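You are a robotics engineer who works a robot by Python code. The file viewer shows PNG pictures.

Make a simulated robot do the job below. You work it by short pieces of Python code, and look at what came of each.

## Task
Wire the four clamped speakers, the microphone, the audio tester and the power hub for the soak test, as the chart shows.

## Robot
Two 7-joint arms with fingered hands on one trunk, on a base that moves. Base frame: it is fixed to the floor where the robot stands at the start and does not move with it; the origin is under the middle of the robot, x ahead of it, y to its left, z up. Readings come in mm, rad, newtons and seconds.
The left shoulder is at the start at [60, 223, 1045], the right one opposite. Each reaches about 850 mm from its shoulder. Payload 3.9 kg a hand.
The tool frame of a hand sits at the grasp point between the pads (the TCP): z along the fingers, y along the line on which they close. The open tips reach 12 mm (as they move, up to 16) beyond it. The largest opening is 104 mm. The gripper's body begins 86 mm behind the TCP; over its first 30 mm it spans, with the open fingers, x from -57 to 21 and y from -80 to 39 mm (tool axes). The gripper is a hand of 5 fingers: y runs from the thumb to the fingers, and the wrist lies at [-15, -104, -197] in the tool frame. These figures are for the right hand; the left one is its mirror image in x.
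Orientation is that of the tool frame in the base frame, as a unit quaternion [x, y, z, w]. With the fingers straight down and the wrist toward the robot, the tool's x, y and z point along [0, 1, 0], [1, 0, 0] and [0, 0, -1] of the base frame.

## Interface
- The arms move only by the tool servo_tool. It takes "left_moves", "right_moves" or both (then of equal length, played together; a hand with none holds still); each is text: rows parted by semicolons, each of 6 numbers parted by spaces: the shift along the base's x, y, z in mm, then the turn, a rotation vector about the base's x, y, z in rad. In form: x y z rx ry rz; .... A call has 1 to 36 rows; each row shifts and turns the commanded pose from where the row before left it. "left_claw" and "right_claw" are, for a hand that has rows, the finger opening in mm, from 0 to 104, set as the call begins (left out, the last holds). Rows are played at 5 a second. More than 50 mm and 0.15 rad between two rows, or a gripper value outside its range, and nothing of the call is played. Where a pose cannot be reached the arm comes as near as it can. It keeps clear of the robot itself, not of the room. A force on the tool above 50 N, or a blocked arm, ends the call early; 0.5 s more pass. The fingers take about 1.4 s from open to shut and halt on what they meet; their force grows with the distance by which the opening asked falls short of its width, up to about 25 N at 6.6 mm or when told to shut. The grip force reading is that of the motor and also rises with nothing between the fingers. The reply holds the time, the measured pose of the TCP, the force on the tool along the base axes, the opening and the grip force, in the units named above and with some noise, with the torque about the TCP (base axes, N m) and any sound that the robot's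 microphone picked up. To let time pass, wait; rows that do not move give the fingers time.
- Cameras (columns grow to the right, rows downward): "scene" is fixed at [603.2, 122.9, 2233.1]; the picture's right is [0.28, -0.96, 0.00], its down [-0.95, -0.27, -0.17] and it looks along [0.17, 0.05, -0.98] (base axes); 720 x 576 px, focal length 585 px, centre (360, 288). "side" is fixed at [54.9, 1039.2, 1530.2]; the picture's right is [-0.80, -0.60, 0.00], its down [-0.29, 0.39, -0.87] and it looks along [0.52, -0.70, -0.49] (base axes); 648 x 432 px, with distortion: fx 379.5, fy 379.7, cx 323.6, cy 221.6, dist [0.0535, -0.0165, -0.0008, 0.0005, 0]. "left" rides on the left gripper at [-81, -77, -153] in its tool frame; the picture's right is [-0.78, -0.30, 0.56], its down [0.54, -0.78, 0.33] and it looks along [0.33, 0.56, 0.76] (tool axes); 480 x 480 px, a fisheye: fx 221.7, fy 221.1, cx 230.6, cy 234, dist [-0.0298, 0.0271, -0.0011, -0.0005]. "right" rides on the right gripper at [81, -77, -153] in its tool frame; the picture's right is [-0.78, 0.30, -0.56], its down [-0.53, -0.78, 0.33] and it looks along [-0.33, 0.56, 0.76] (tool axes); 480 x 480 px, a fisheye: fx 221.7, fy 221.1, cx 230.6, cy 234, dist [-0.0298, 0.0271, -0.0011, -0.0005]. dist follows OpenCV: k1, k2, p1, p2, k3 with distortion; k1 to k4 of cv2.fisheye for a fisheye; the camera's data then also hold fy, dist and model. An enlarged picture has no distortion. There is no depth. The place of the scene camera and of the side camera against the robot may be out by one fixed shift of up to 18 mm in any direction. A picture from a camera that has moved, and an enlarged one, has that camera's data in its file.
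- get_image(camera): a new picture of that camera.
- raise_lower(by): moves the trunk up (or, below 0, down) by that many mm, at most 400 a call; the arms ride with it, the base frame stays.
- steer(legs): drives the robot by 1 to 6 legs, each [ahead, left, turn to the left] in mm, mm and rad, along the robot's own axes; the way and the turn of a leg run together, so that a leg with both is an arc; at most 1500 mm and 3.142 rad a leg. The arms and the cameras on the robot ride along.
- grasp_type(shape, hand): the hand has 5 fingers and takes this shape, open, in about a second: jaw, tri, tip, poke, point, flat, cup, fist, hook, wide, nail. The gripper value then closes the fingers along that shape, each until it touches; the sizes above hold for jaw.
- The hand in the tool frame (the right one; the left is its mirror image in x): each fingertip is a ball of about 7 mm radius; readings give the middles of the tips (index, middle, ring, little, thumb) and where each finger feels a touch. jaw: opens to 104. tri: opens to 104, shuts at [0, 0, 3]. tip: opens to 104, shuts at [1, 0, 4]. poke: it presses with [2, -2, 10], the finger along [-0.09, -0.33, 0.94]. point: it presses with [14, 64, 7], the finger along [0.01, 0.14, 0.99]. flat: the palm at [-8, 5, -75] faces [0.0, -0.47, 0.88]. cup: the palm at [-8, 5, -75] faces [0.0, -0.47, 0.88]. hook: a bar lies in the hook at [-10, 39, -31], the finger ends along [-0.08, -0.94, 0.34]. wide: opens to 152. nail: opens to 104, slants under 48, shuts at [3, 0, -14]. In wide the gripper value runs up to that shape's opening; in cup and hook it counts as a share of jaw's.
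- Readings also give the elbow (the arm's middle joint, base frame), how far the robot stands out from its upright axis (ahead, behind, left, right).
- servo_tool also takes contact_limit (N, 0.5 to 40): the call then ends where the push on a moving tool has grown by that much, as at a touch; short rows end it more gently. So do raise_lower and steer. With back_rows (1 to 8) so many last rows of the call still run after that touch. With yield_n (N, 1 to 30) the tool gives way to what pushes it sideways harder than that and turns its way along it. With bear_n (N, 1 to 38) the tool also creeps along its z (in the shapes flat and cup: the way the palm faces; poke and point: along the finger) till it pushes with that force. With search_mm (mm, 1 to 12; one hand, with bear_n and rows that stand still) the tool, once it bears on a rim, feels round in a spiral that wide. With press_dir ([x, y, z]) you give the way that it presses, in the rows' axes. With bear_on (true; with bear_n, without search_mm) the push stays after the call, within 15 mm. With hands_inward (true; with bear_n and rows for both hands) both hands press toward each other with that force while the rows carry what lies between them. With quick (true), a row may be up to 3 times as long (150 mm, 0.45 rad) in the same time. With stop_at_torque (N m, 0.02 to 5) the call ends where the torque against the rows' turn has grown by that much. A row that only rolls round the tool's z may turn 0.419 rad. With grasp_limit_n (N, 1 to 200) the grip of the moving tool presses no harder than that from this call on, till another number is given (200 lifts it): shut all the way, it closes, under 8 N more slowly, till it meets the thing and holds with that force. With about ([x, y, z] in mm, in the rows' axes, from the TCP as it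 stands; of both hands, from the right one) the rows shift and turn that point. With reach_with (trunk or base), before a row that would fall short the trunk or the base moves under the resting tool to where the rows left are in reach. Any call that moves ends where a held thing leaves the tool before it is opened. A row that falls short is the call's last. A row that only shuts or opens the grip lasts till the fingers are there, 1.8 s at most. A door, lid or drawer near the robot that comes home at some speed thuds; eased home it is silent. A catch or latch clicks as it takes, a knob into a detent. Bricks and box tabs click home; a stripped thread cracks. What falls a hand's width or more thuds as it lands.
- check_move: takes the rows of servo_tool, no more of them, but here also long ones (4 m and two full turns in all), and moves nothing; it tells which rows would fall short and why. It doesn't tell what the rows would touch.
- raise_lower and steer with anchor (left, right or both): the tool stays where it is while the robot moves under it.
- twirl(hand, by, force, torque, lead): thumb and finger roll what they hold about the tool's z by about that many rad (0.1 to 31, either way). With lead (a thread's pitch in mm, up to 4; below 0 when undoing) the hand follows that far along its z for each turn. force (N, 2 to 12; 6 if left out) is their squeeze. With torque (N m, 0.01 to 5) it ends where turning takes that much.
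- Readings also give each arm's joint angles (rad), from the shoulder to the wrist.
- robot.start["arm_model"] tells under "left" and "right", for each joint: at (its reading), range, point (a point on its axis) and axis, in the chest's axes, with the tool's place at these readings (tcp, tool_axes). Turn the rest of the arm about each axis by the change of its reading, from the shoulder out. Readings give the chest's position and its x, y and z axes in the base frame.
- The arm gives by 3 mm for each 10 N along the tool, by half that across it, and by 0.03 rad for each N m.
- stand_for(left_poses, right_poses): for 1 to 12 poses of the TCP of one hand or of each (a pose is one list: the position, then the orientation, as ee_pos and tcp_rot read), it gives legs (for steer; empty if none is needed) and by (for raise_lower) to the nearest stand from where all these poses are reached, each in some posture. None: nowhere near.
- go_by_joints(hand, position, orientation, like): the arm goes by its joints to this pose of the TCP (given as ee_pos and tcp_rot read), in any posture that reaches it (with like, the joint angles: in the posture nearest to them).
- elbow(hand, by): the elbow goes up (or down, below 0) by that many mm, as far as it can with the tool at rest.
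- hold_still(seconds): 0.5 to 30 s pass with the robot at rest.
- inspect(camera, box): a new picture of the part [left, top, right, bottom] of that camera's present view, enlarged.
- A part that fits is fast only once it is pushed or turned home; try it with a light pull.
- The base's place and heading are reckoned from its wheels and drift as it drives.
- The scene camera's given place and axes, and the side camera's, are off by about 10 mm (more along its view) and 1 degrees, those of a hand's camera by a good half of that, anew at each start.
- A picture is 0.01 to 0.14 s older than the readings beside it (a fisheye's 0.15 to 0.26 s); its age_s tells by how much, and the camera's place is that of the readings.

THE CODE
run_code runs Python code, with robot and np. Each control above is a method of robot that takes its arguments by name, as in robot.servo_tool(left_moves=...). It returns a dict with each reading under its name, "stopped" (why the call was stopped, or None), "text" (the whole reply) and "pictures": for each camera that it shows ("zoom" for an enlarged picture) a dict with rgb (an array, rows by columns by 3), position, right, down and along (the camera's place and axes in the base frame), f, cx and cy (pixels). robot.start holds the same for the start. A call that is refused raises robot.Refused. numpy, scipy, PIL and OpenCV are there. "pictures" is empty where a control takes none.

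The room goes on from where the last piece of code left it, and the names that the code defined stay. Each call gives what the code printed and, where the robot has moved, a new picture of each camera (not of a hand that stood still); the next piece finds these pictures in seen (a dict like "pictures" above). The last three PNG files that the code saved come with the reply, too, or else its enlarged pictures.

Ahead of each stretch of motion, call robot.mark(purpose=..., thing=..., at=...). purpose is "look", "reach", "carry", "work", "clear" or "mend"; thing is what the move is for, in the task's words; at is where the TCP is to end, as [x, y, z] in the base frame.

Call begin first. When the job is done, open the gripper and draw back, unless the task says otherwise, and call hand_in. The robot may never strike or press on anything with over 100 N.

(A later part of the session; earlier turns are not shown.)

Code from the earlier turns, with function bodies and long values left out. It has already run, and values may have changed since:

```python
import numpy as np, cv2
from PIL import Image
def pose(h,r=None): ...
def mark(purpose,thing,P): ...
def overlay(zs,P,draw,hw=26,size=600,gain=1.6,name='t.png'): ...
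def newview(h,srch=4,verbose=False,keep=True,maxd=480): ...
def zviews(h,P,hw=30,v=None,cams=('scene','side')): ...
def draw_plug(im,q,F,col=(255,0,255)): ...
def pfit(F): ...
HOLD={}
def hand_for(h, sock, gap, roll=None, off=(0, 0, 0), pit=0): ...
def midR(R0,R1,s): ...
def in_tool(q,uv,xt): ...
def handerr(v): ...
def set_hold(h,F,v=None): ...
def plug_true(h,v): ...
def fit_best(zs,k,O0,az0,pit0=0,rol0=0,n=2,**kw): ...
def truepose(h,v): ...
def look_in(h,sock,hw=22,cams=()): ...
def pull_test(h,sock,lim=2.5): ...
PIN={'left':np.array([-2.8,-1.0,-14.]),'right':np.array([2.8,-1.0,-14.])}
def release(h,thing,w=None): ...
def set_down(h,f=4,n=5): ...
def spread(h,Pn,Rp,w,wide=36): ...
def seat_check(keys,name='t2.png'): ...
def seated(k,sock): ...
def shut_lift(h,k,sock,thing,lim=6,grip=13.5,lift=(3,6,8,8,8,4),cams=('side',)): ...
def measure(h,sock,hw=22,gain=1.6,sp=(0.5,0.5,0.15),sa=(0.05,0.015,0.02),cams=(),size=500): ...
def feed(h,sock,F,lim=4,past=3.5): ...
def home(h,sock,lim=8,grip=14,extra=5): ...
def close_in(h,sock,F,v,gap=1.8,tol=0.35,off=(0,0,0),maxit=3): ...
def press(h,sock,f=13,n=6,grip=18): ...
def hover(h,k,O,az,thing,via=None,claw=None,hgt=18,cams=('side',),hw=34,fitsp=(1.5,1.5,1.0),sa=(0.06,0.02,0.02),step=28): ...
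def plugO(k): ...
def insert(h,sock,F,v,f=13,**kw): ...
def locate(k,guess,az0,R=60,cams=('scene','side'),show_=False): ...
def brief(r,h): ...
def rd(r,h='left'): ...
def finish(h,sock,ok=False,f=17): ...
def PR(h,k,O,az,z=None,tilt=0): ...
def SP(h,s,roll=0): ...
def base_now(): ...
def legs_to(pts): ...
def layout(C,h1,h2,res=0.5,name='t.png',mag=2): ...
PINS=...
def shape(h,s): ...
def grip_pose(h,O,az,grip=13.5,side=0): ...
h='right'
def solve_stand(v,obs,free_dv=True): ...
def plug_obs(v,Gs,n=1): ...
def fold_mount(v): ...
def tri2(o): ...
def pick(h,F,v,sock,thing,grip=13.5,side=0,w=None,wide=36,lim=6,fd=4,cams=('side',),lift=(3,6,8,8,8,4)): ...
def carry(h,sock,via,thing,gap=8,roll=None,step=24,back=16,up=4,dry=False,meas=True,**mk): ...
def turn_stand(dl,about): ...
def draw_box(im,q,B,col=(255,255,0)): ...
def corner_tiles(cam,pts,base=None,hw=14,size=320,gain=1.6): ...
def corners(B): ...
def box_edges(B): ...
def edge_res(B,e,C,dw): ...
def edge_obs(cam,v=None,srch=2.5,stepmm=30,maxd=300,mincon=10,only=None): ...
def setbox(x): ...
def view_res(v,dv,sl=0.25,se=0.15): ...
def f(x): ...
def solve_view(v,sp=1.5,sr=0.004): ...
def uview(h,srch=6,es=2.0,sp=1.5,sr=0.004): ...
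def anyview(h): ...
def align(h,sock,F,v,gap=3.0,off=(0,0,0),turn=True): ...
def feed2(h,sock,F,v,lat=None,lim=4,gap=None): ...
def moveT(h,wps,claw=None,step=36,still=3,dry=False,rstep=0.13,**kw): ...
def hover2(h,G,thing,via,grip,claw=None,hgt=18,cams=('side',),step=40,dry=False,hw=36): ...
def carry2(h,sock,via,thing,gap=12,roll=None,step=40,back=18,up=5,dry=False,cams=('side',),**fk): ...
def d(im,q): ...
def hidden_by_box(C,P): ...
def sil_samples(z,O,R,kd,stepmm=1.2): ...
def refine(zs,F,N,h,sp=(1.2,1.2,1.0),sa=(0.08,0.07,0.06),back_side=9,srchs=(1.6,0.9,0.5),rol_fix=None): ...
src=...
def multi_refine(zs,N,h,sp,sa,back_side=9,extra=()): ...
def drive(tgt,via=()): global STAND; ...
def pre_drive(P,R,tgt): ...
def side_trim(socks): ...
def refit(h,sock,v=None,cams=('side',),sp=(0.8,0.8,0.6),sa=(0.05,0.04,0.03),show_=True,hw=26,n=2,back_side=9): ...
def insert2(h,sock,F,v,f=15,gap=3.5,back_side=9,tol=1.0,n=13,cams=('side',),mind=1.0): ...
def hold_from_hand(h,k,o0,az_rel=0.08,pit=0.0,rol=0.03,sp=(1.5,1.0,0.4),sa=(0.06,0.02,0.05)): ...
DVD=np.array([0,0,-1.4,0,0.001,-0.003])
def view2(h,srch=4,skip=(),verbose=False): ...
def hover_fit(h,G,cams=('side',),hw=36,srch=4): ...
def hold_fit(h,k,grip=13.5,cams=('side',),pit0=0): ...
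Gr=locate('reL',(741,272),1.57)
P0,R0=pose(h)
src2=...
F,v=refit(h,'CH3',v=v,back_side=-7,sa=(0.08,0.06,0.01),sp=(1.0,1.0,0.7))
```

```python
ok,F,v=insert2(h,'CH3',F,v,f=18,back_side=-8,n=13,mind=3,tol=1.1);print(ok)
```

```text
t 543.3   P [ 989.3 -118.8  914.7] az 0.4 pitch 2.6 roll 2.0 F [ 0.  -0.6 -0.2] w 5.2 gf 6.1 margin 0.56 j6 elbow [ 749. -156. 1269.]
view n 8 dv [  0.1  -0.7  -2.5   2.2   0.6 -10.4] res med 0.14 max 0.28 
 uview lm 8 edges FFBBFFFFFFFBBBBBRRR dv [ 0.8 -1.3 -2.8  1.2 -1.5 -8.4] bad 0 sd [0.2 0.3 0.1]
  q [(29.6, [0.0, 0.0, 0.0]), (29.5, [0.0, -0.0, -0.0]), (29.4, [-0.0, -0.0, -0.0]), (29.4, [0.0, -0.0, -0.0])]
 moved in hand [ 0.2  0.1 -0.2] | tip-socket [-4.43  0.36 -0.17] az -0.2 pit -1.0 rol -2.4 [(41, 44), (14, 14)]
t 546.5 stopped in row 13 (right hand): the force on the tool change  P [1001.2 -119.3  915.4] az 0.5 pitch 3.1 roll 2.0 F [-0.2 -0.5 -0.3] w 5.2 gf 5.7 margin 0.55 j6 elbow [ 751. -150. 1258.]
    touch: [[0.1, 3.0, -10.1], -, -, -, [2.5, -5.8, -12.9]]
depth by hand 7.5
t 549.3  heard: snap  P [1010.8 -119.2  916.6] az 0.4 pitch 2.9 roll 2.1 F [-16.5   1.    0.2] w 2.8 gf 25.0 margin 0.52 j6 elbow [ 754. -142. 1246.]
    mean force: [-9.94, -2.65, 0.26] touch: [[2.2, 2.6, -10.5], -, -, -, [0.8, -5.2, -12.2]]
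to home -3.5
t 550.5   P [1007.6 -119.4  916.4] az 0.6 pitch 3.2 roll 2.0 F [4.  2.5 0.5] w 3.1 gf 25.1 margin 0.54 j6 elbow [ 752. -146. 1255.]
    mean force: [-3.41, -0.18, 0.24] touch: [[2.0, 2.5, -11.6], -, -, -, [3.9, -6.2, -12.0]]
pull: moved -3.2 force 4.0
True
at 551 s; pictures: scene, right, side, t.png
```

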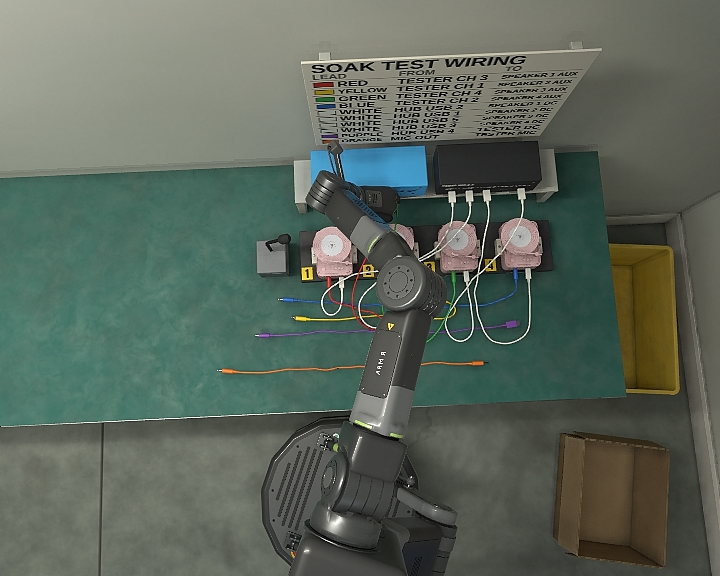

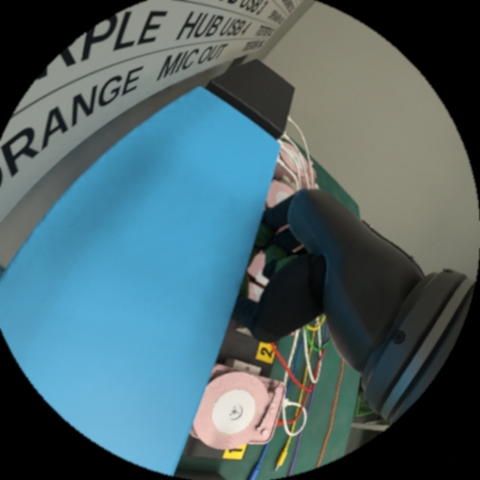

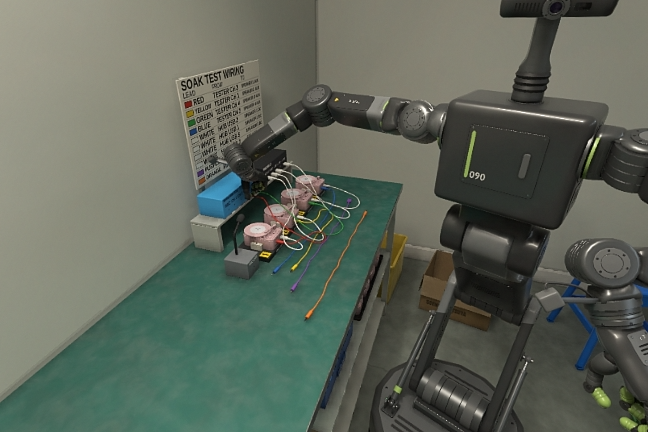

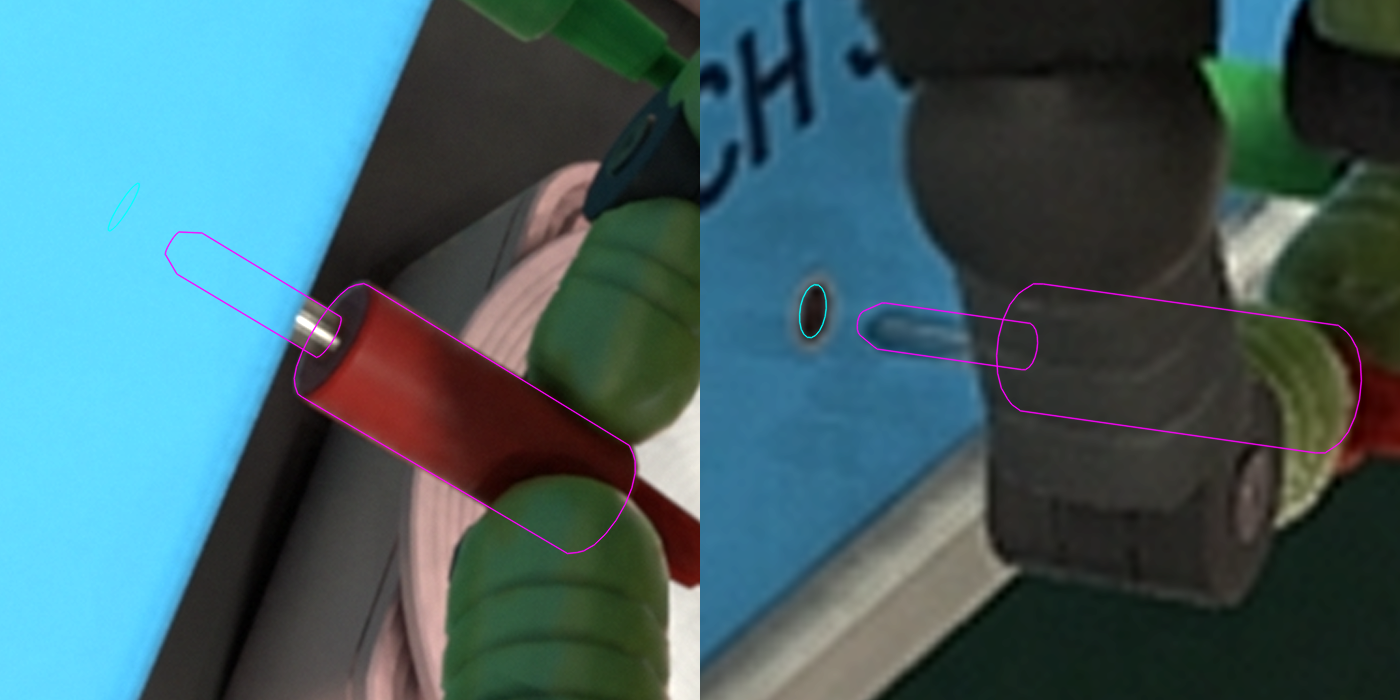

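```python
release(h,'red lead',w=13.5)
Gb=locate('blL',(818,112),1.5)
S4=(233,-50,1.1)
Pn,Rp=grip_pose(h,Gb['O'],Gb['az'],19);Pq,Rq=pre_drive(Pn+[-15,0,110],Rp,S4);print(Pq)
P0,R0=pose(h);mark('reach','blue lead',Pn)
r=moveT(h,[(P0+[-16,0,36],R0),(np.array([850,-20,985.]),midR(R0,Rq,0.4)),(np.array([785,130,950.]),midR(R0,Rq,0.85)),(Pq,Rq)],step=42,still=0)
if r is not None and not r['stopped']:
    drive(S4)
    v=view2(h,srch=8);print(handerr(v),v['weak']);layout((730,-170,805),360,190,0.4,mag=2)
```

```text
t 551.4   P [1006.7 -118.5  916.3] az 0.5 pitch 3.1 roll 2.0 F [ 0.5 -0.8  0.1] w 9.7 gf 0.1 margin 0.53 j6 elbow [ 750. -147. 1257.]
 plug O [817.3 124.4 806.4] tip [818.92 137.89 806.27] az 83.1 pit -0.6 rol 0.0 score 79
[781.766 238.391 902.7  ]
16 rows every row is in reach
t 555.7   P [781.1 235.8 902.3] az 89.1 pitch -0.2 roll -0.0 F [-0.1 -0.3 -0.3] w 14.4 gf 0.1 margin 0.23 j5 elbow [ 746.  -70. 1131.]
drive None odometry says [234.014 -48.345   1.102] taken [233.  -50.    1.1]
view n 9 dv [ 2.  -0.9 -1.2  3.   2.5 -8.5] res med 0.16 max 0.30 
[ 1.196 -0.995  2.881] False
at 557 s; pictures: scene, right, left, side, t.png
```

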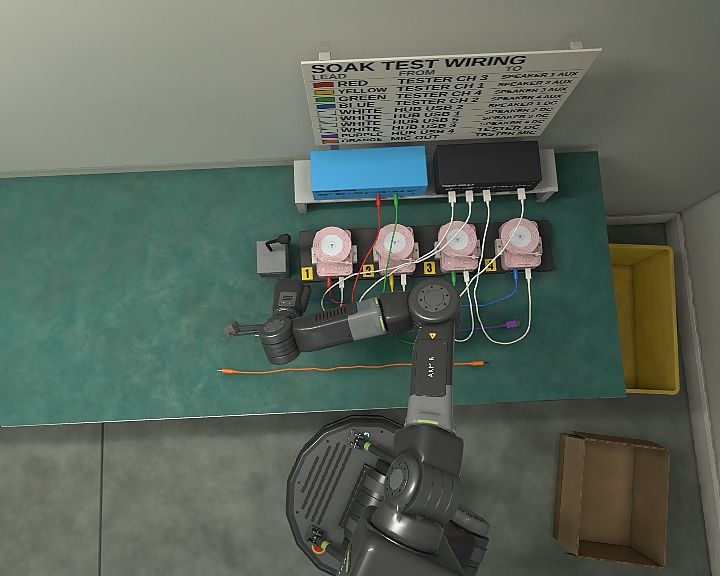

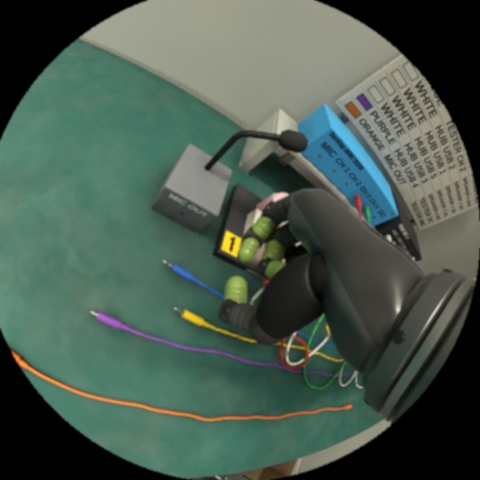

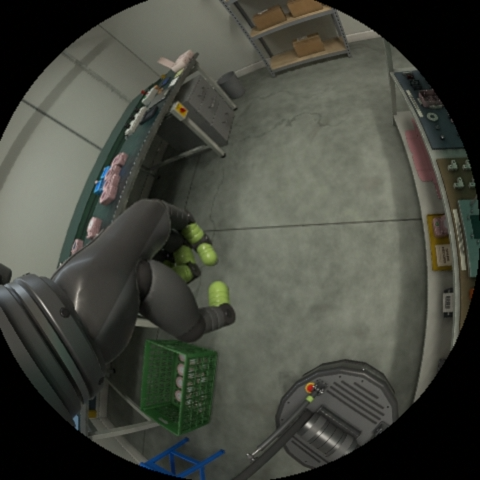

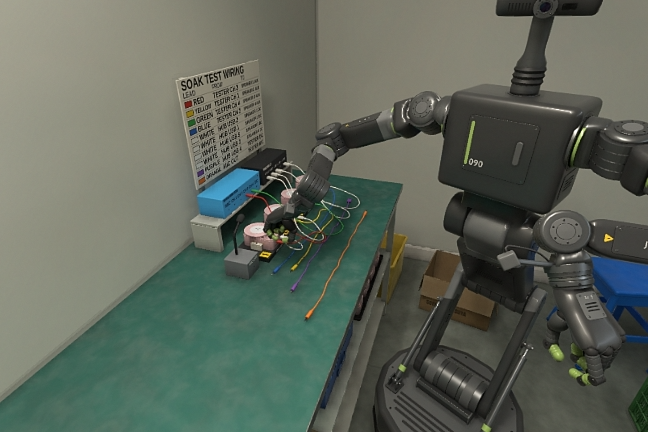

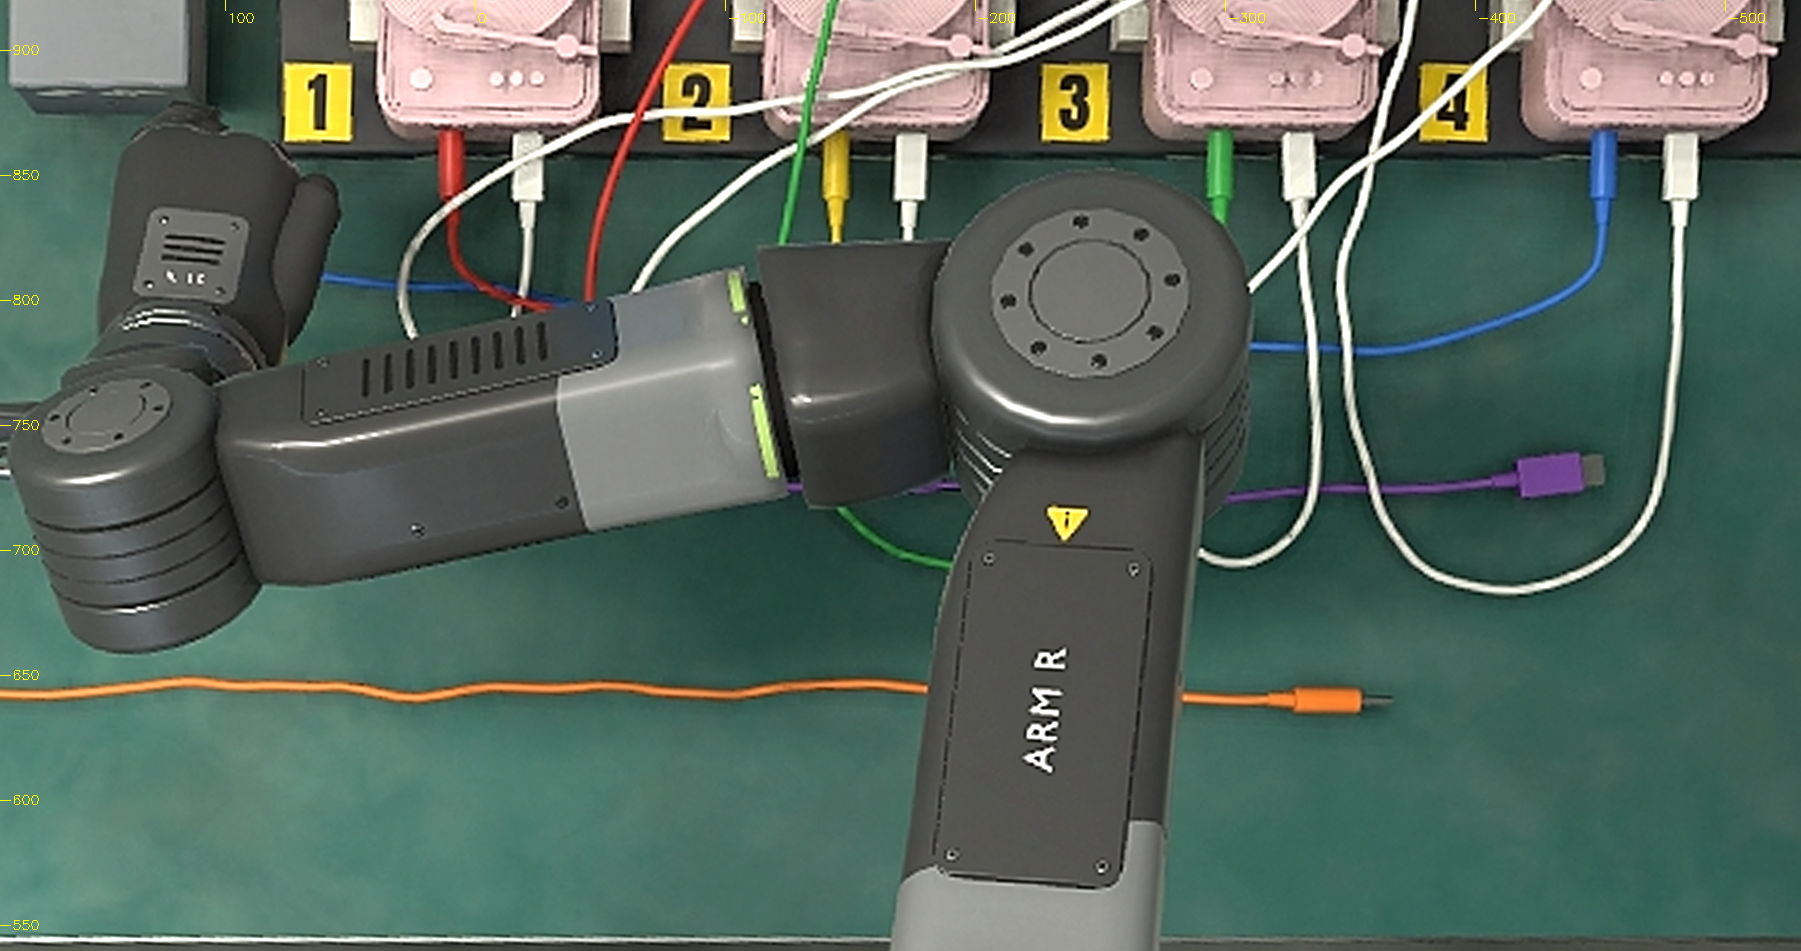

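```python
Pn,Rp=grip_pose(h,Gb['O'],Gb['az'],19.5)
r=moveT(h,[(Pn+[-7,0,50],Rp),(Pn+[-3,0,18],Rp)],claw=None,step=22)
F,v=hover_fit(h,Gb)
```

```text
7 rows every row is in reach
t 559.7   P [810.8 101.7 810.6] az 83.4 pitch -0.1 roll -0.1 F [ 0.4 -0.3 -0.1] w 14.4 gf 0.0 margin 0.10 j5 elbow [ 717. -188. 1098.]
view n 1 dv [ 0.2 -1.9 -0.3  4.4  0.6  0.3] res med 0.08 max 0.08 
 plug O [814.9 124.5 806.4] tip [816.6  137.99 806.24] az 82.8 pit -0.7 rol 0.0 score 39
 expected [817.3 124.4 806.4] weak True handerr [-0.7  0.4  1.2]
at 560 s; pictures: scene, right, side, t.png
```

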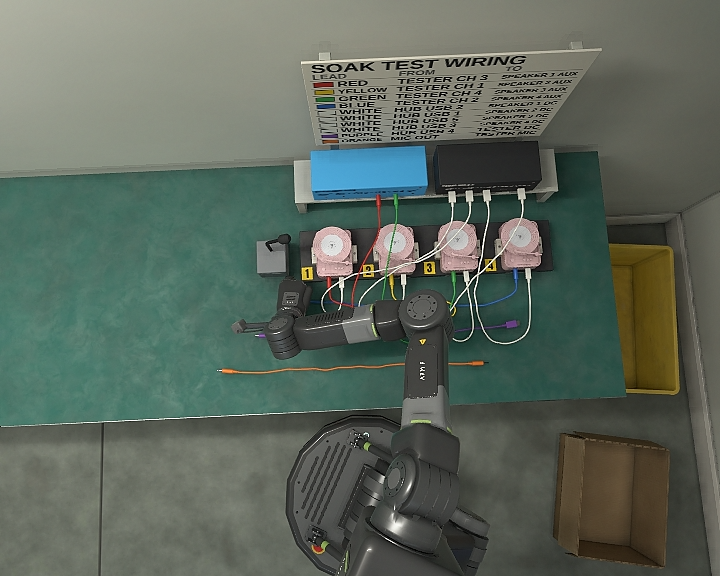

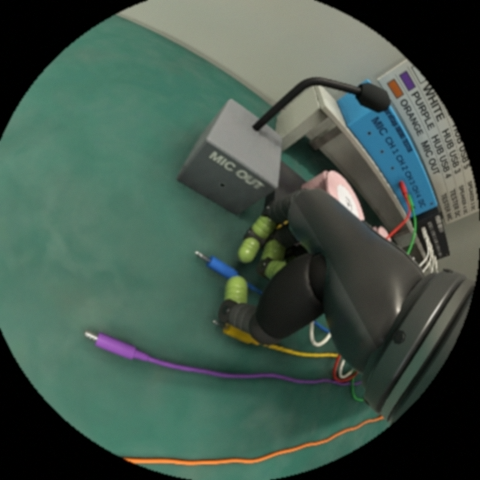

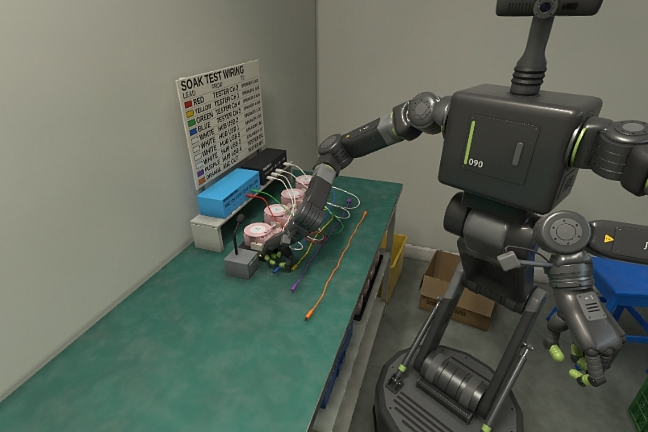

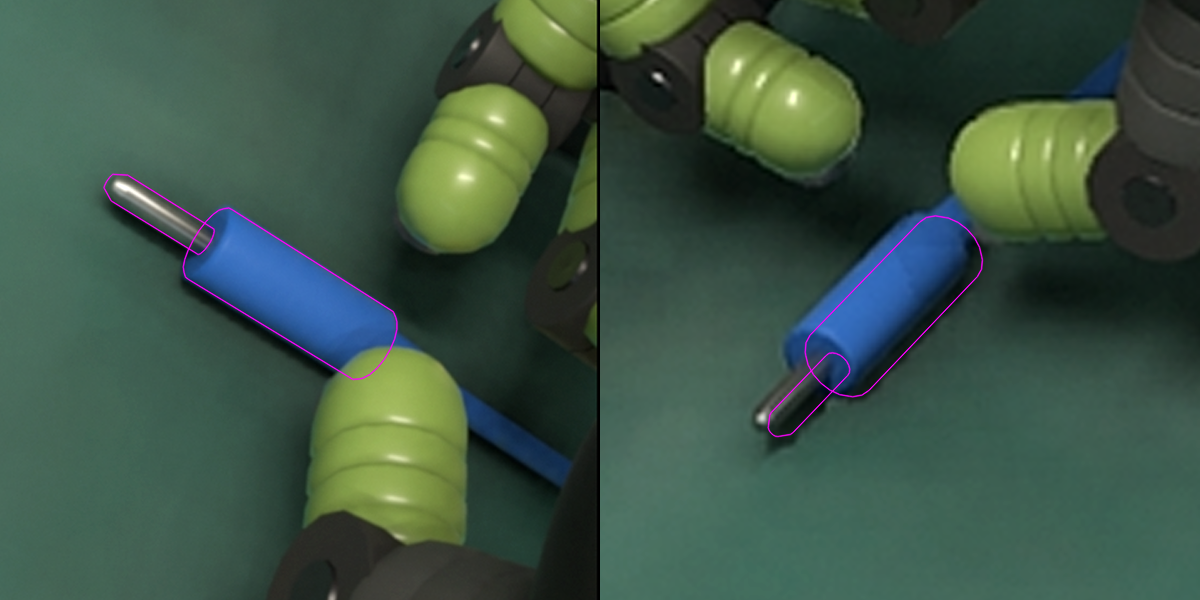

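```python
F=pick(h,F,v,'CH2','blue lead',grip=19.5,w=14.4,lim=6,lift=(3,6,8,8,6))
if F is not None:
    c=np.array([848,-442.]);via=[]
    for ang,rad,z,s in [(8,548,832,0.0),(18,556,836,0.0),(28,558,836,0.0),(33,552,838,0.0)]:
        via.append(((c[0]-rad*np.sin(np.radians(ang)),c[1]+rad*np.cos(np.radians(ang)),z),s))
    print(np.round([p for p,s in via]))
    via+=[((640,-60,880),0.55),((780,-90,970),1.0)]
    carry2(h,'CH2',via,'blue lead',gap=18,roll=0.03,dry=True,step=36)
```

```text
t 561.1   P [813.7 101.7 796.1] az 82.9 pitch -0.1 roll -0.1 F [0.1 0.3 0.4] w 14.4 gf 0.1 margin 0.08 j5 elbow [ 713. -188. 1090.]
t 562.5   P [815.4 103.9 792.9] az 82.8 pitch 0.1 roll 0.3 F [1.4 0.8 3.3] w 13.6 gf 0.1 margin 0.07 j5 elbow [ 710. -186. 1092.]
    mean force: [0.38, -0.4, 2.27] touch: [[6.4, 13.0, -7.5], -, -, -, -]
t 564.1   P [815.1 103.7 792.6] az 82.8 pitch 0.0 roll 0.4 F [ 1.  -0.8  4.2] w 5.9 gf 5.9 margin 0.07 j5 elbow [ 710. -186. 1092.]
    mean force: [1.1, -0.28, 3.28] touch: [[5.0, 7.0, -10.5], -, -, -, [2.8, -5.7, -13.7]]
t 565.8   P [814.4 102.2 822.7] az 82.9 pitch -0.1 roll -0.1 F [-0.3  0.1  0.9] w 4.5 gf 5.6 margin 0.12 j5 elbow [ 718. -190. 1104.]
    mean force: [-0.05, -0.17, 0.05] touch: [[2.8, 3.5, -12.2], -, -, -, [2.8, -5.8, -12.9]]
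view n 1 dv [-0.2 -1.3 -0.2  3.7 -0.5  0.1] res med 0.07 max 0.07 
 plug O [813.4 123.8 835. ] tip [814.63 137.34 834.82] az 85.0 pit -0.6 rol 0.0 score 29
 hold [ 21.   -3.8 -11.6] [ 2.1 -0.6  0. ]
[[772. 101. 832.]
 [676.  87. 836.]
 [586.  51. 836.]
 [547.  21. 838.]]
28 rows every row is in reach
at 566 s; pictures: scene, right, side, t.png
```

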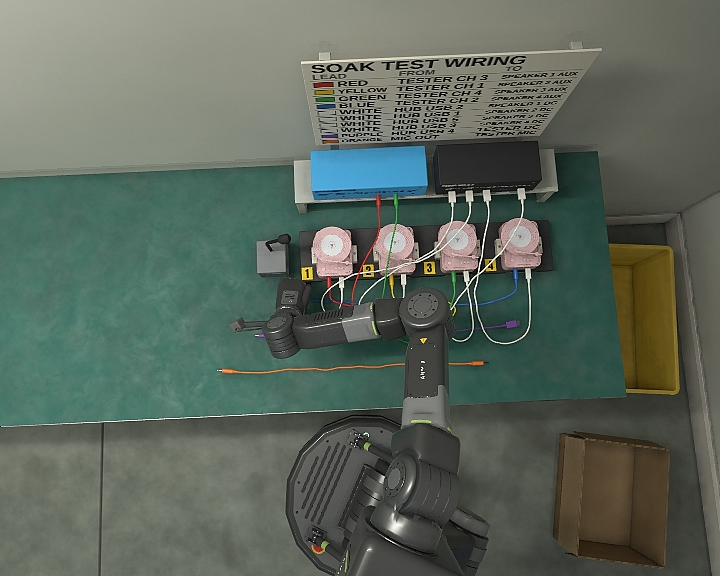

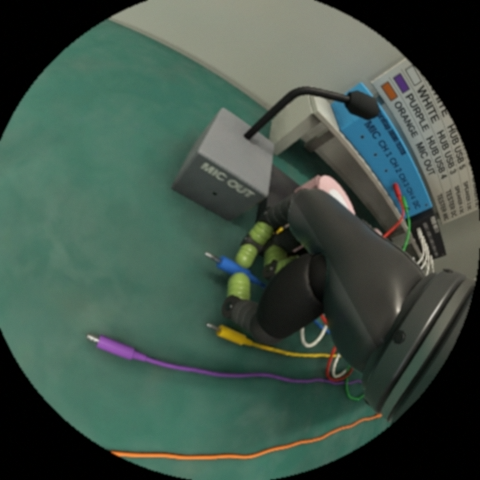

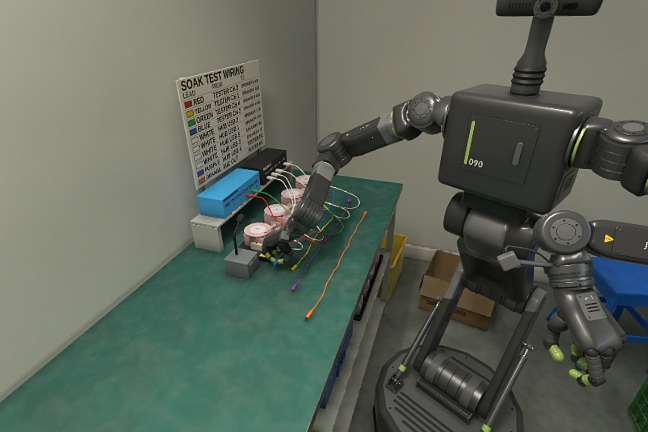

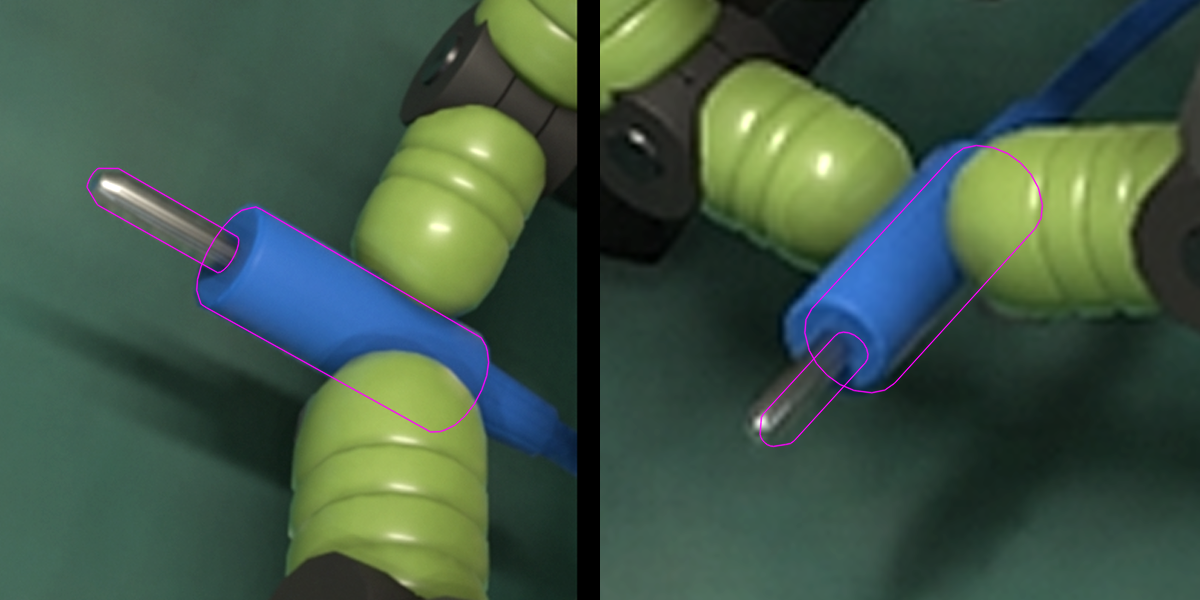

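```python
print(h, via)
a=robot.get_image(camera='scene'); b=robot.get_image(camera='side'); c=robot.get_image(camera='right')
from PIL import Image
Image.fromarray(a['pictures']['scene']['rgb']).resize((1080,864)).save('s.png')
Image.fromarray(b['pictures']['side']['rgb']).resize((972,648)).save('d.png')
Image.fromarray(c['pictures']['right']['rgb']).resize((720,720)).save('r.png')
```

```text
right [((np.float64(771.7331406738841), np.float64(100.66690167038053), 832), 0.0), ((np.float64(676.1865511275292), np.float64(86.78742306010531), 836), 0.0), ((np.float64(586.0348679654729), np.float64(50.684756815281276), 836), 0.0), ((np.float64(547.359252671705), np.float64(20.946153505874065), 838), 0.0), ((640, -60, 880), 0.55), ((780, -90, 970), 1.0)]
at 566 s; pictures: s.png, d.png, r.png
```

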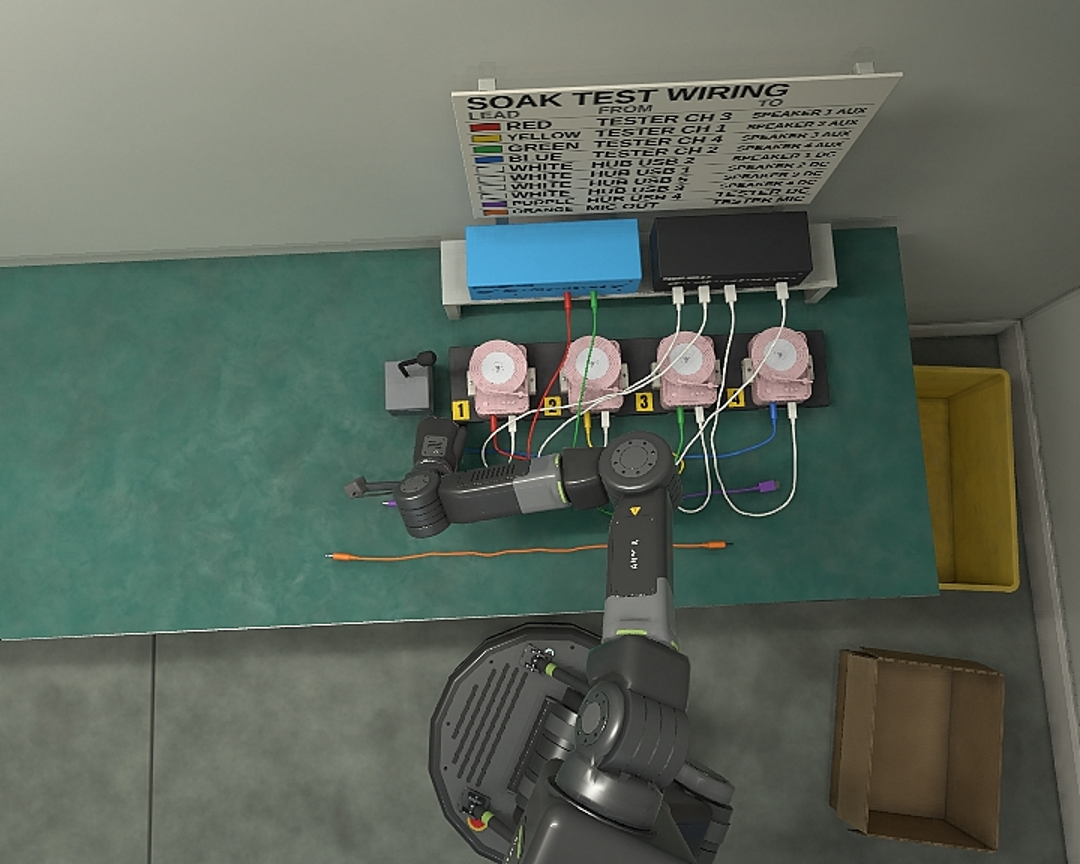

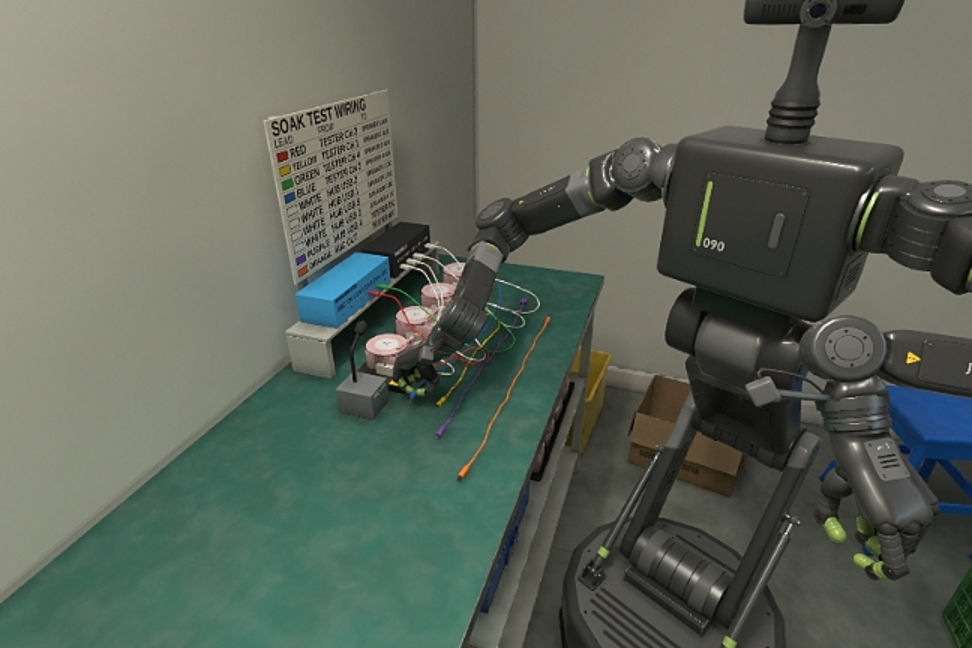

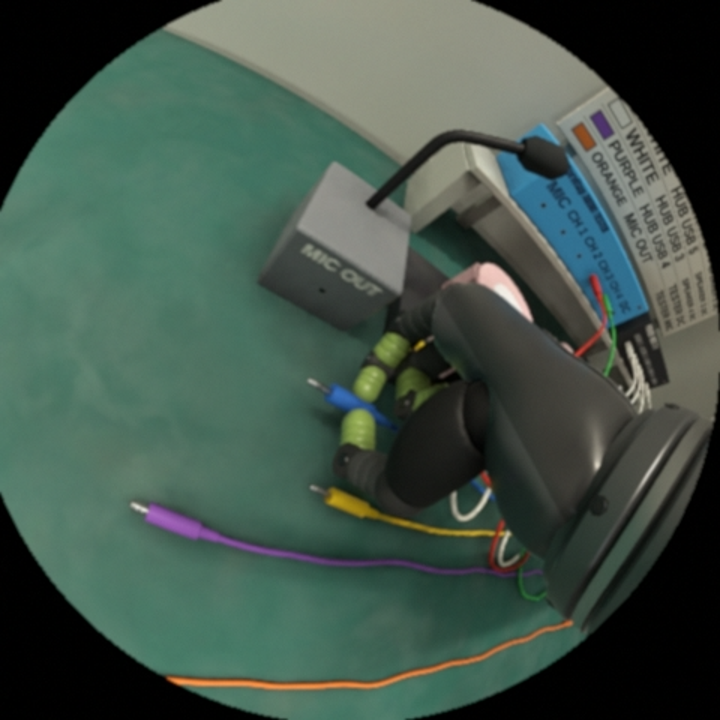

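```python
P0,R0=pose(h);P1,R1=hand_for(h,'CH2',18,0.03)
mark('carry','blue lead',P1)
wps=[(np.array(p,float),midR(R0,R1,s)) for p,s in via[:4]]
r=moveT(h,wps,step=36,still=0,rstep=0.12)
rd(r,h)
```

```text
11 rows every row is in reach
t 569.1   P [546.2  21.1 836.9] az 82.9 pitch -0.1 roll 0.1 F [ 0.2 -1.4 -1.4] w 3.9 gf 5.9 margin -0.00 j6 elbow [ 720.  -75. 1112.]
    touch: [[2.1, 3.0, -11.1], -, -, -, [3.5, -5.9, -12.8]]
at 569 s; pictures: scene, right, side
```

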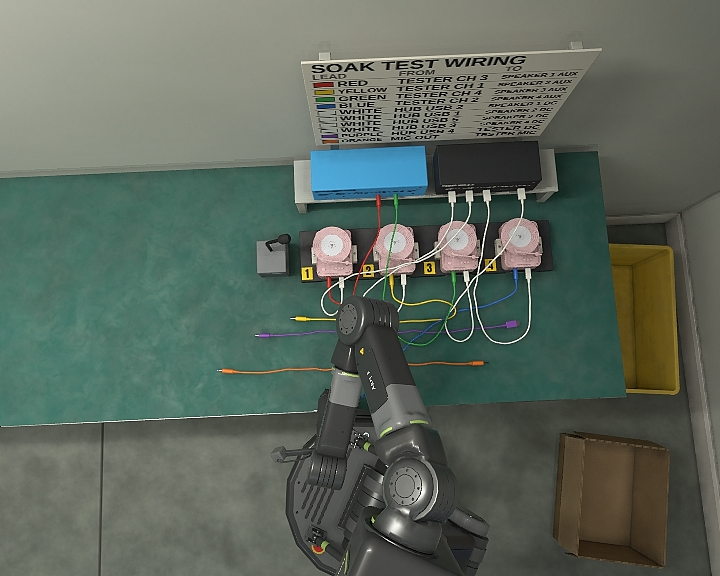

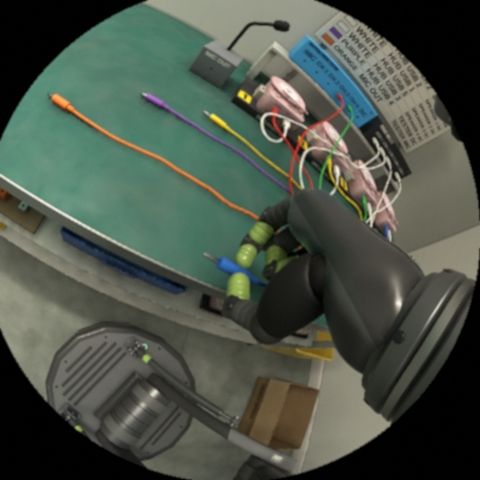

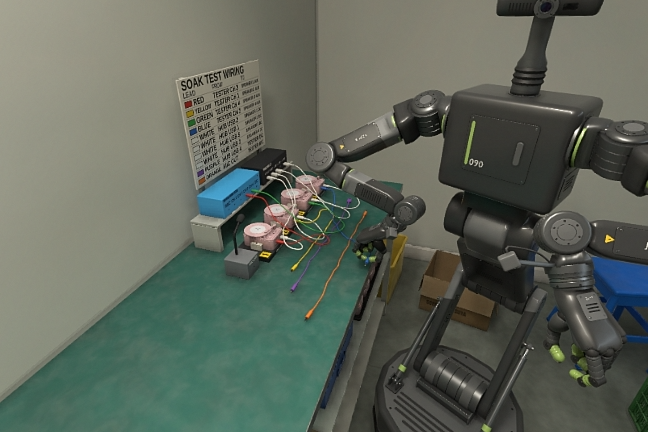

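```python
layout((740,-170,805),380,190,0.6,name='t.png',mag=2)
z=robot.inspect(camera='side',box=[240,160,400,290])
Image.fromarray(z['pictures']['zoom']['rgb']).save('z.png')
```

```text
at 569 s; pictures: t.png, z.png
```

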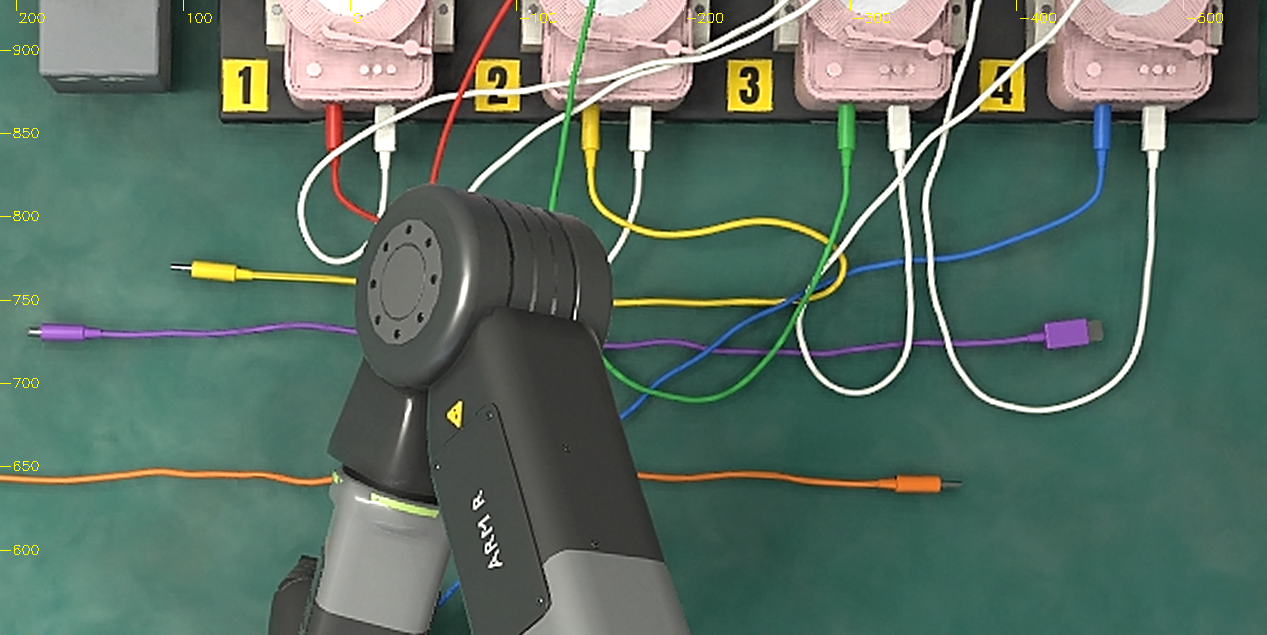

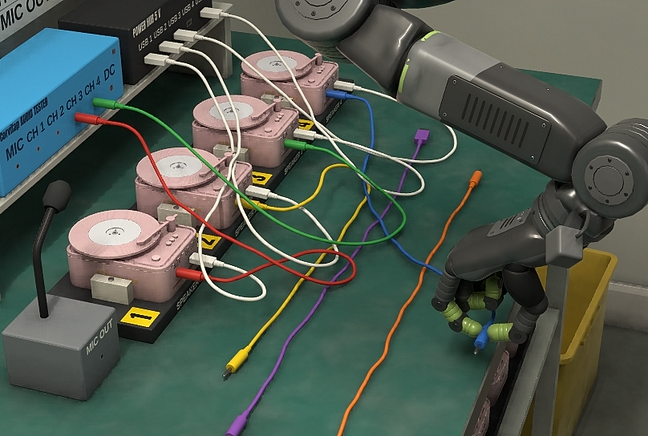

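```python
F,v=carry2(h,'CH2',via[4:],'blue lead',gap=18,roll=0.03,step=36,back_side=-6,sa=(0.08,0.06,0.01),sp=(1.0,1.0,0.7))
```

```text
21 rows every row is in reach
t 575.0   P [980.3 -77.6 913.6] az -2.4 pitch 1.1 roll 2.0 F [-0.7 -0.4 -0.4] w 3.8 gf 5.7 margin 0.30 j6 elbow [ 759. -161. 1216.]
    mean force: [0.11, -0.05, -0.5] touch: [[1.7, 3.2, -11.0], -, -, -, [3.0, -6.0, -12.6]]
view n 6 dv [-0.  -0.3 -1.8  2.1 -1.1 -5.2] res med 0.11 max 0.28 
 uview lm 6 edges FBFFFFFFFFBBBBBBLRRR dv [-0.  -0.3 -1.8  2.1 -1.1 -5.2] bad 0 sd [0.2 0.3 0.1]
 handerr [1.  0.5 1.5]
  q [(29.7, [0.0, 0.0, 0.0]), (29.7, [-0.0, 0.0, 0.0]), (29.6, [0.0, 0.0, 0.0]), (29.6, [-0.0, -0.0, -0.0])]
 moved in hand [ 0.5 -0.7 -2.3] | tip-socket [-15.06   2.8   -3.45] az -1.8 pit -3.5 rol -1.8 [(56, 59), (4, 4)]
at 575 s; pictures: scene, right, side, t.png
```

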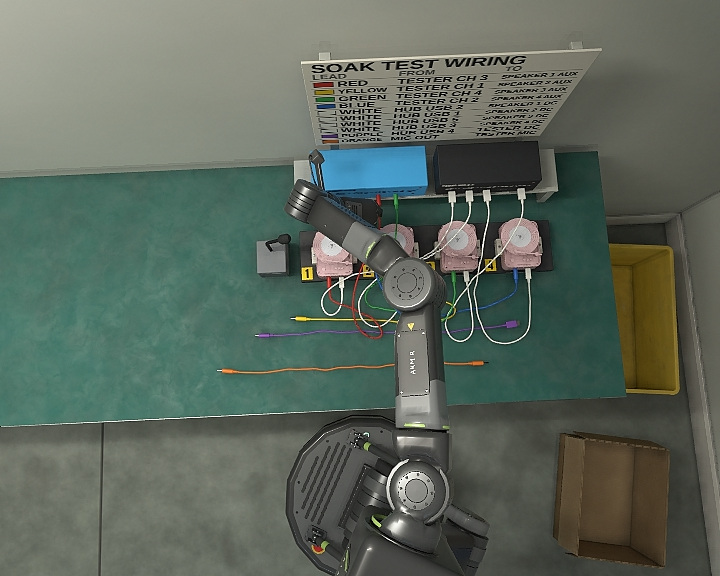

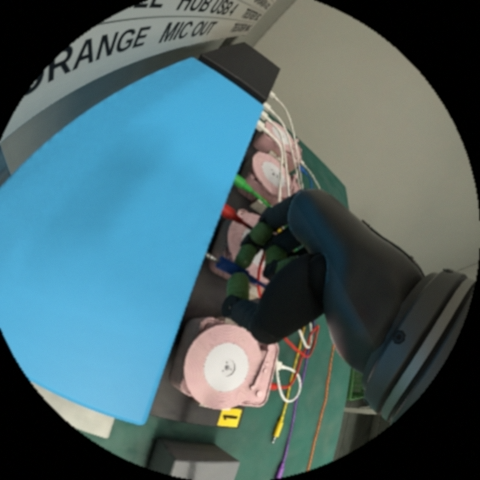

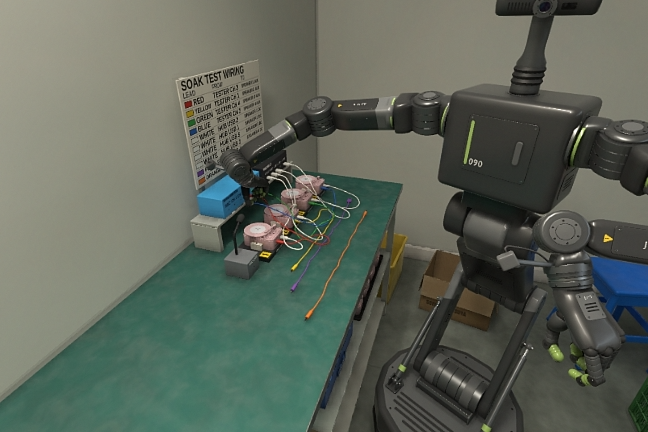

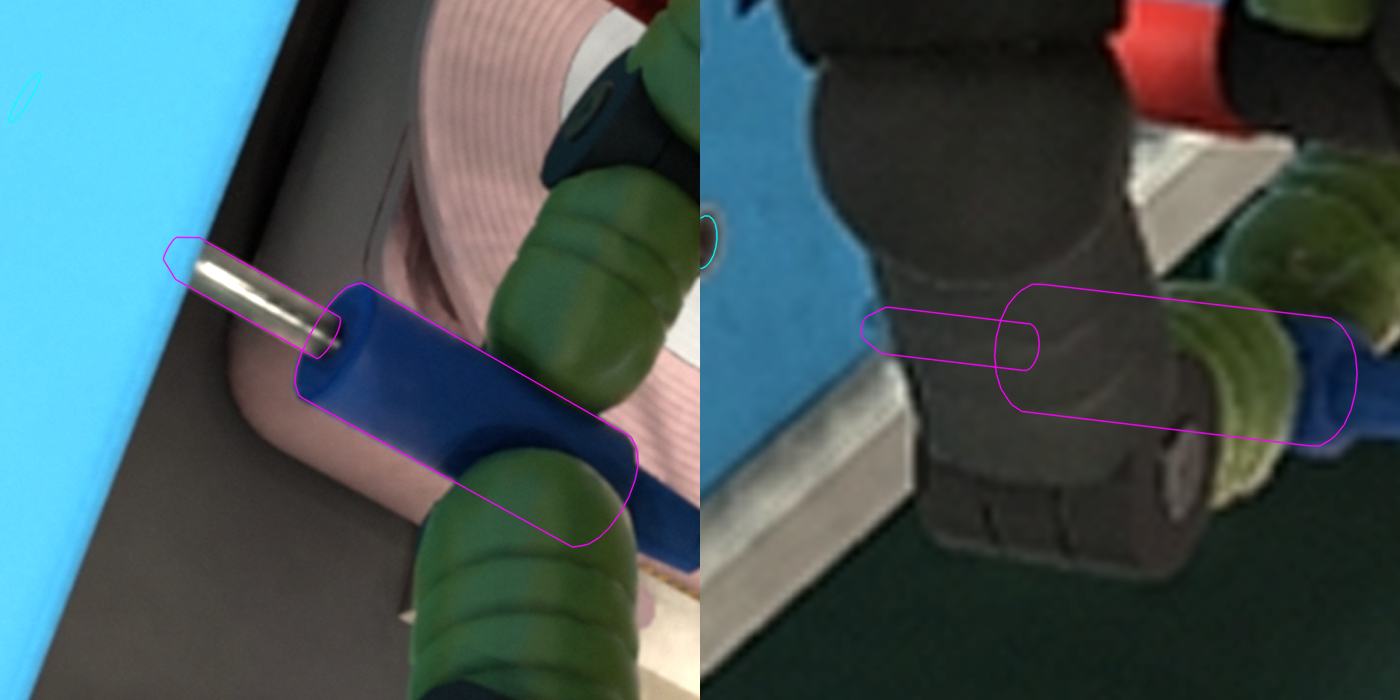

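```python
ok,F,v=insert2(h,'CH2',F,v,f=18,back_side=-8,n=13,mind=3,tol=1.1)
print(ok)
```

```text
t 576.4   P [990.6 -82.9 915.4] az -0.9 pitch 4.2 roll 1.5 F [ 0.1 -0.1 -0.9] w 3.8 gf 5.5 margin 0.34 j6 elbow [ 757. -166. 1222.]
view n 5 dv [-0.1 -0.3 -0.5 -4.3 -0.5 -5.2] res med 0.10 max 0.25 
 uview lm 5 edges FBFFFFFFFFBBBBBBLRRR dv [-0.1 -1.1 -3.6  1.5 -2.7 -6.8] bad 0 sd [0.3 0.3 0.1]
  q [(27.2, [0.0, 0.0, 0.0]), (27.1, [-0.0, -0.0, -0.0]), (27.1, [-0.0, 0.0, -0.0]), (27.0, [0.0, -0.0, -0.0])]
 moved in hand [0.3 0.  0.2] | tip-socket [-4.18 -0.51  1.15] az -0.3 pit -0.2 rol -1.4 [(41, 43), (12, 12)]
t 577.4   P [992.5 -81.6 914.2] az -0.9 pitch 4.1 roll 1.5 F [ 0.1 -0.  -1.2] w 3.8 gf 6.4 margin 0.34 j6 elbow [ 758. -166. 1219.]
view n 5 dv [ 0.1 -0.1 -0.6 -5.8  0.5 -6.7] res med 0.07 max 0.23 
 uview lm 5 edges FBFFFFFFFFBBBBBBBLRRR dv [-0.  -0.9 -4.3  1.3 -1.1 -8.1] bad 0 sd [0.2 0.3 0.1]
  q [(23.2, [0.0, 0.0, 0.0]), (23.2, [0.0, -0.0, -0.0]), (22.8, [-0.0, 0.0, -0.0]), (22.7, [-0.0, -0.0, -0.0])]
 moved in hand [-0.2  0.1  0.3] | tip-socket [-2.83  0.12 -0.52] az -0.1 pit 0.2 rol -1.4 [(31, 32), (12, 12)]
t 580.1 stopped in row 11 (right hand): the force on the tool change  P [1001.1  -81.5  914.7] az -0.9 pitch 4.2 roll 1.6 F [-1.1 -0.5 -0.2] w 3.8 gf 6.0 margin 0.35 j6 elbow [ 758. -157. 1218.]
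    touch: [[2.1, 3.5, -11.3], -, -, -, [2.0, -6.1, -13.1]]
depth by hand 5.7
t 583.3  heard: snap  P [1015.1  -81.6  915.5] az -0.9 pitch 4.2 roll 1.6 F [-13.5   1.6  -0.1] w 2.5 gf 25.2 margin 0.38 j6 elbow [ 759. -140. 1210.]
    mean force: [-9.87, -2.38, 0.07] touch: [[1.8, 3.2, -11.1], -, -, -, [0.0, -5.1, -12.7]]
to home -6.1
t 584.7   P [1011.7  -80.9  915.8] az -0.7 pitch 4.2 roll 1.6 F [2.1 2.9 1.4] w 3.0 gf 24.7 margin 0.37 j6 elbow [ 758. -147. 1215.]
    mean force: [-2.05, 1.34, 1.18] touch: [[2.5, 2.1, -11.0], -, -, -, [3.2, -6.1, -13.2]]
pull: moved -3.3 force 2.1
True
at 585 s; pictures: scene, right, side, t.png
```

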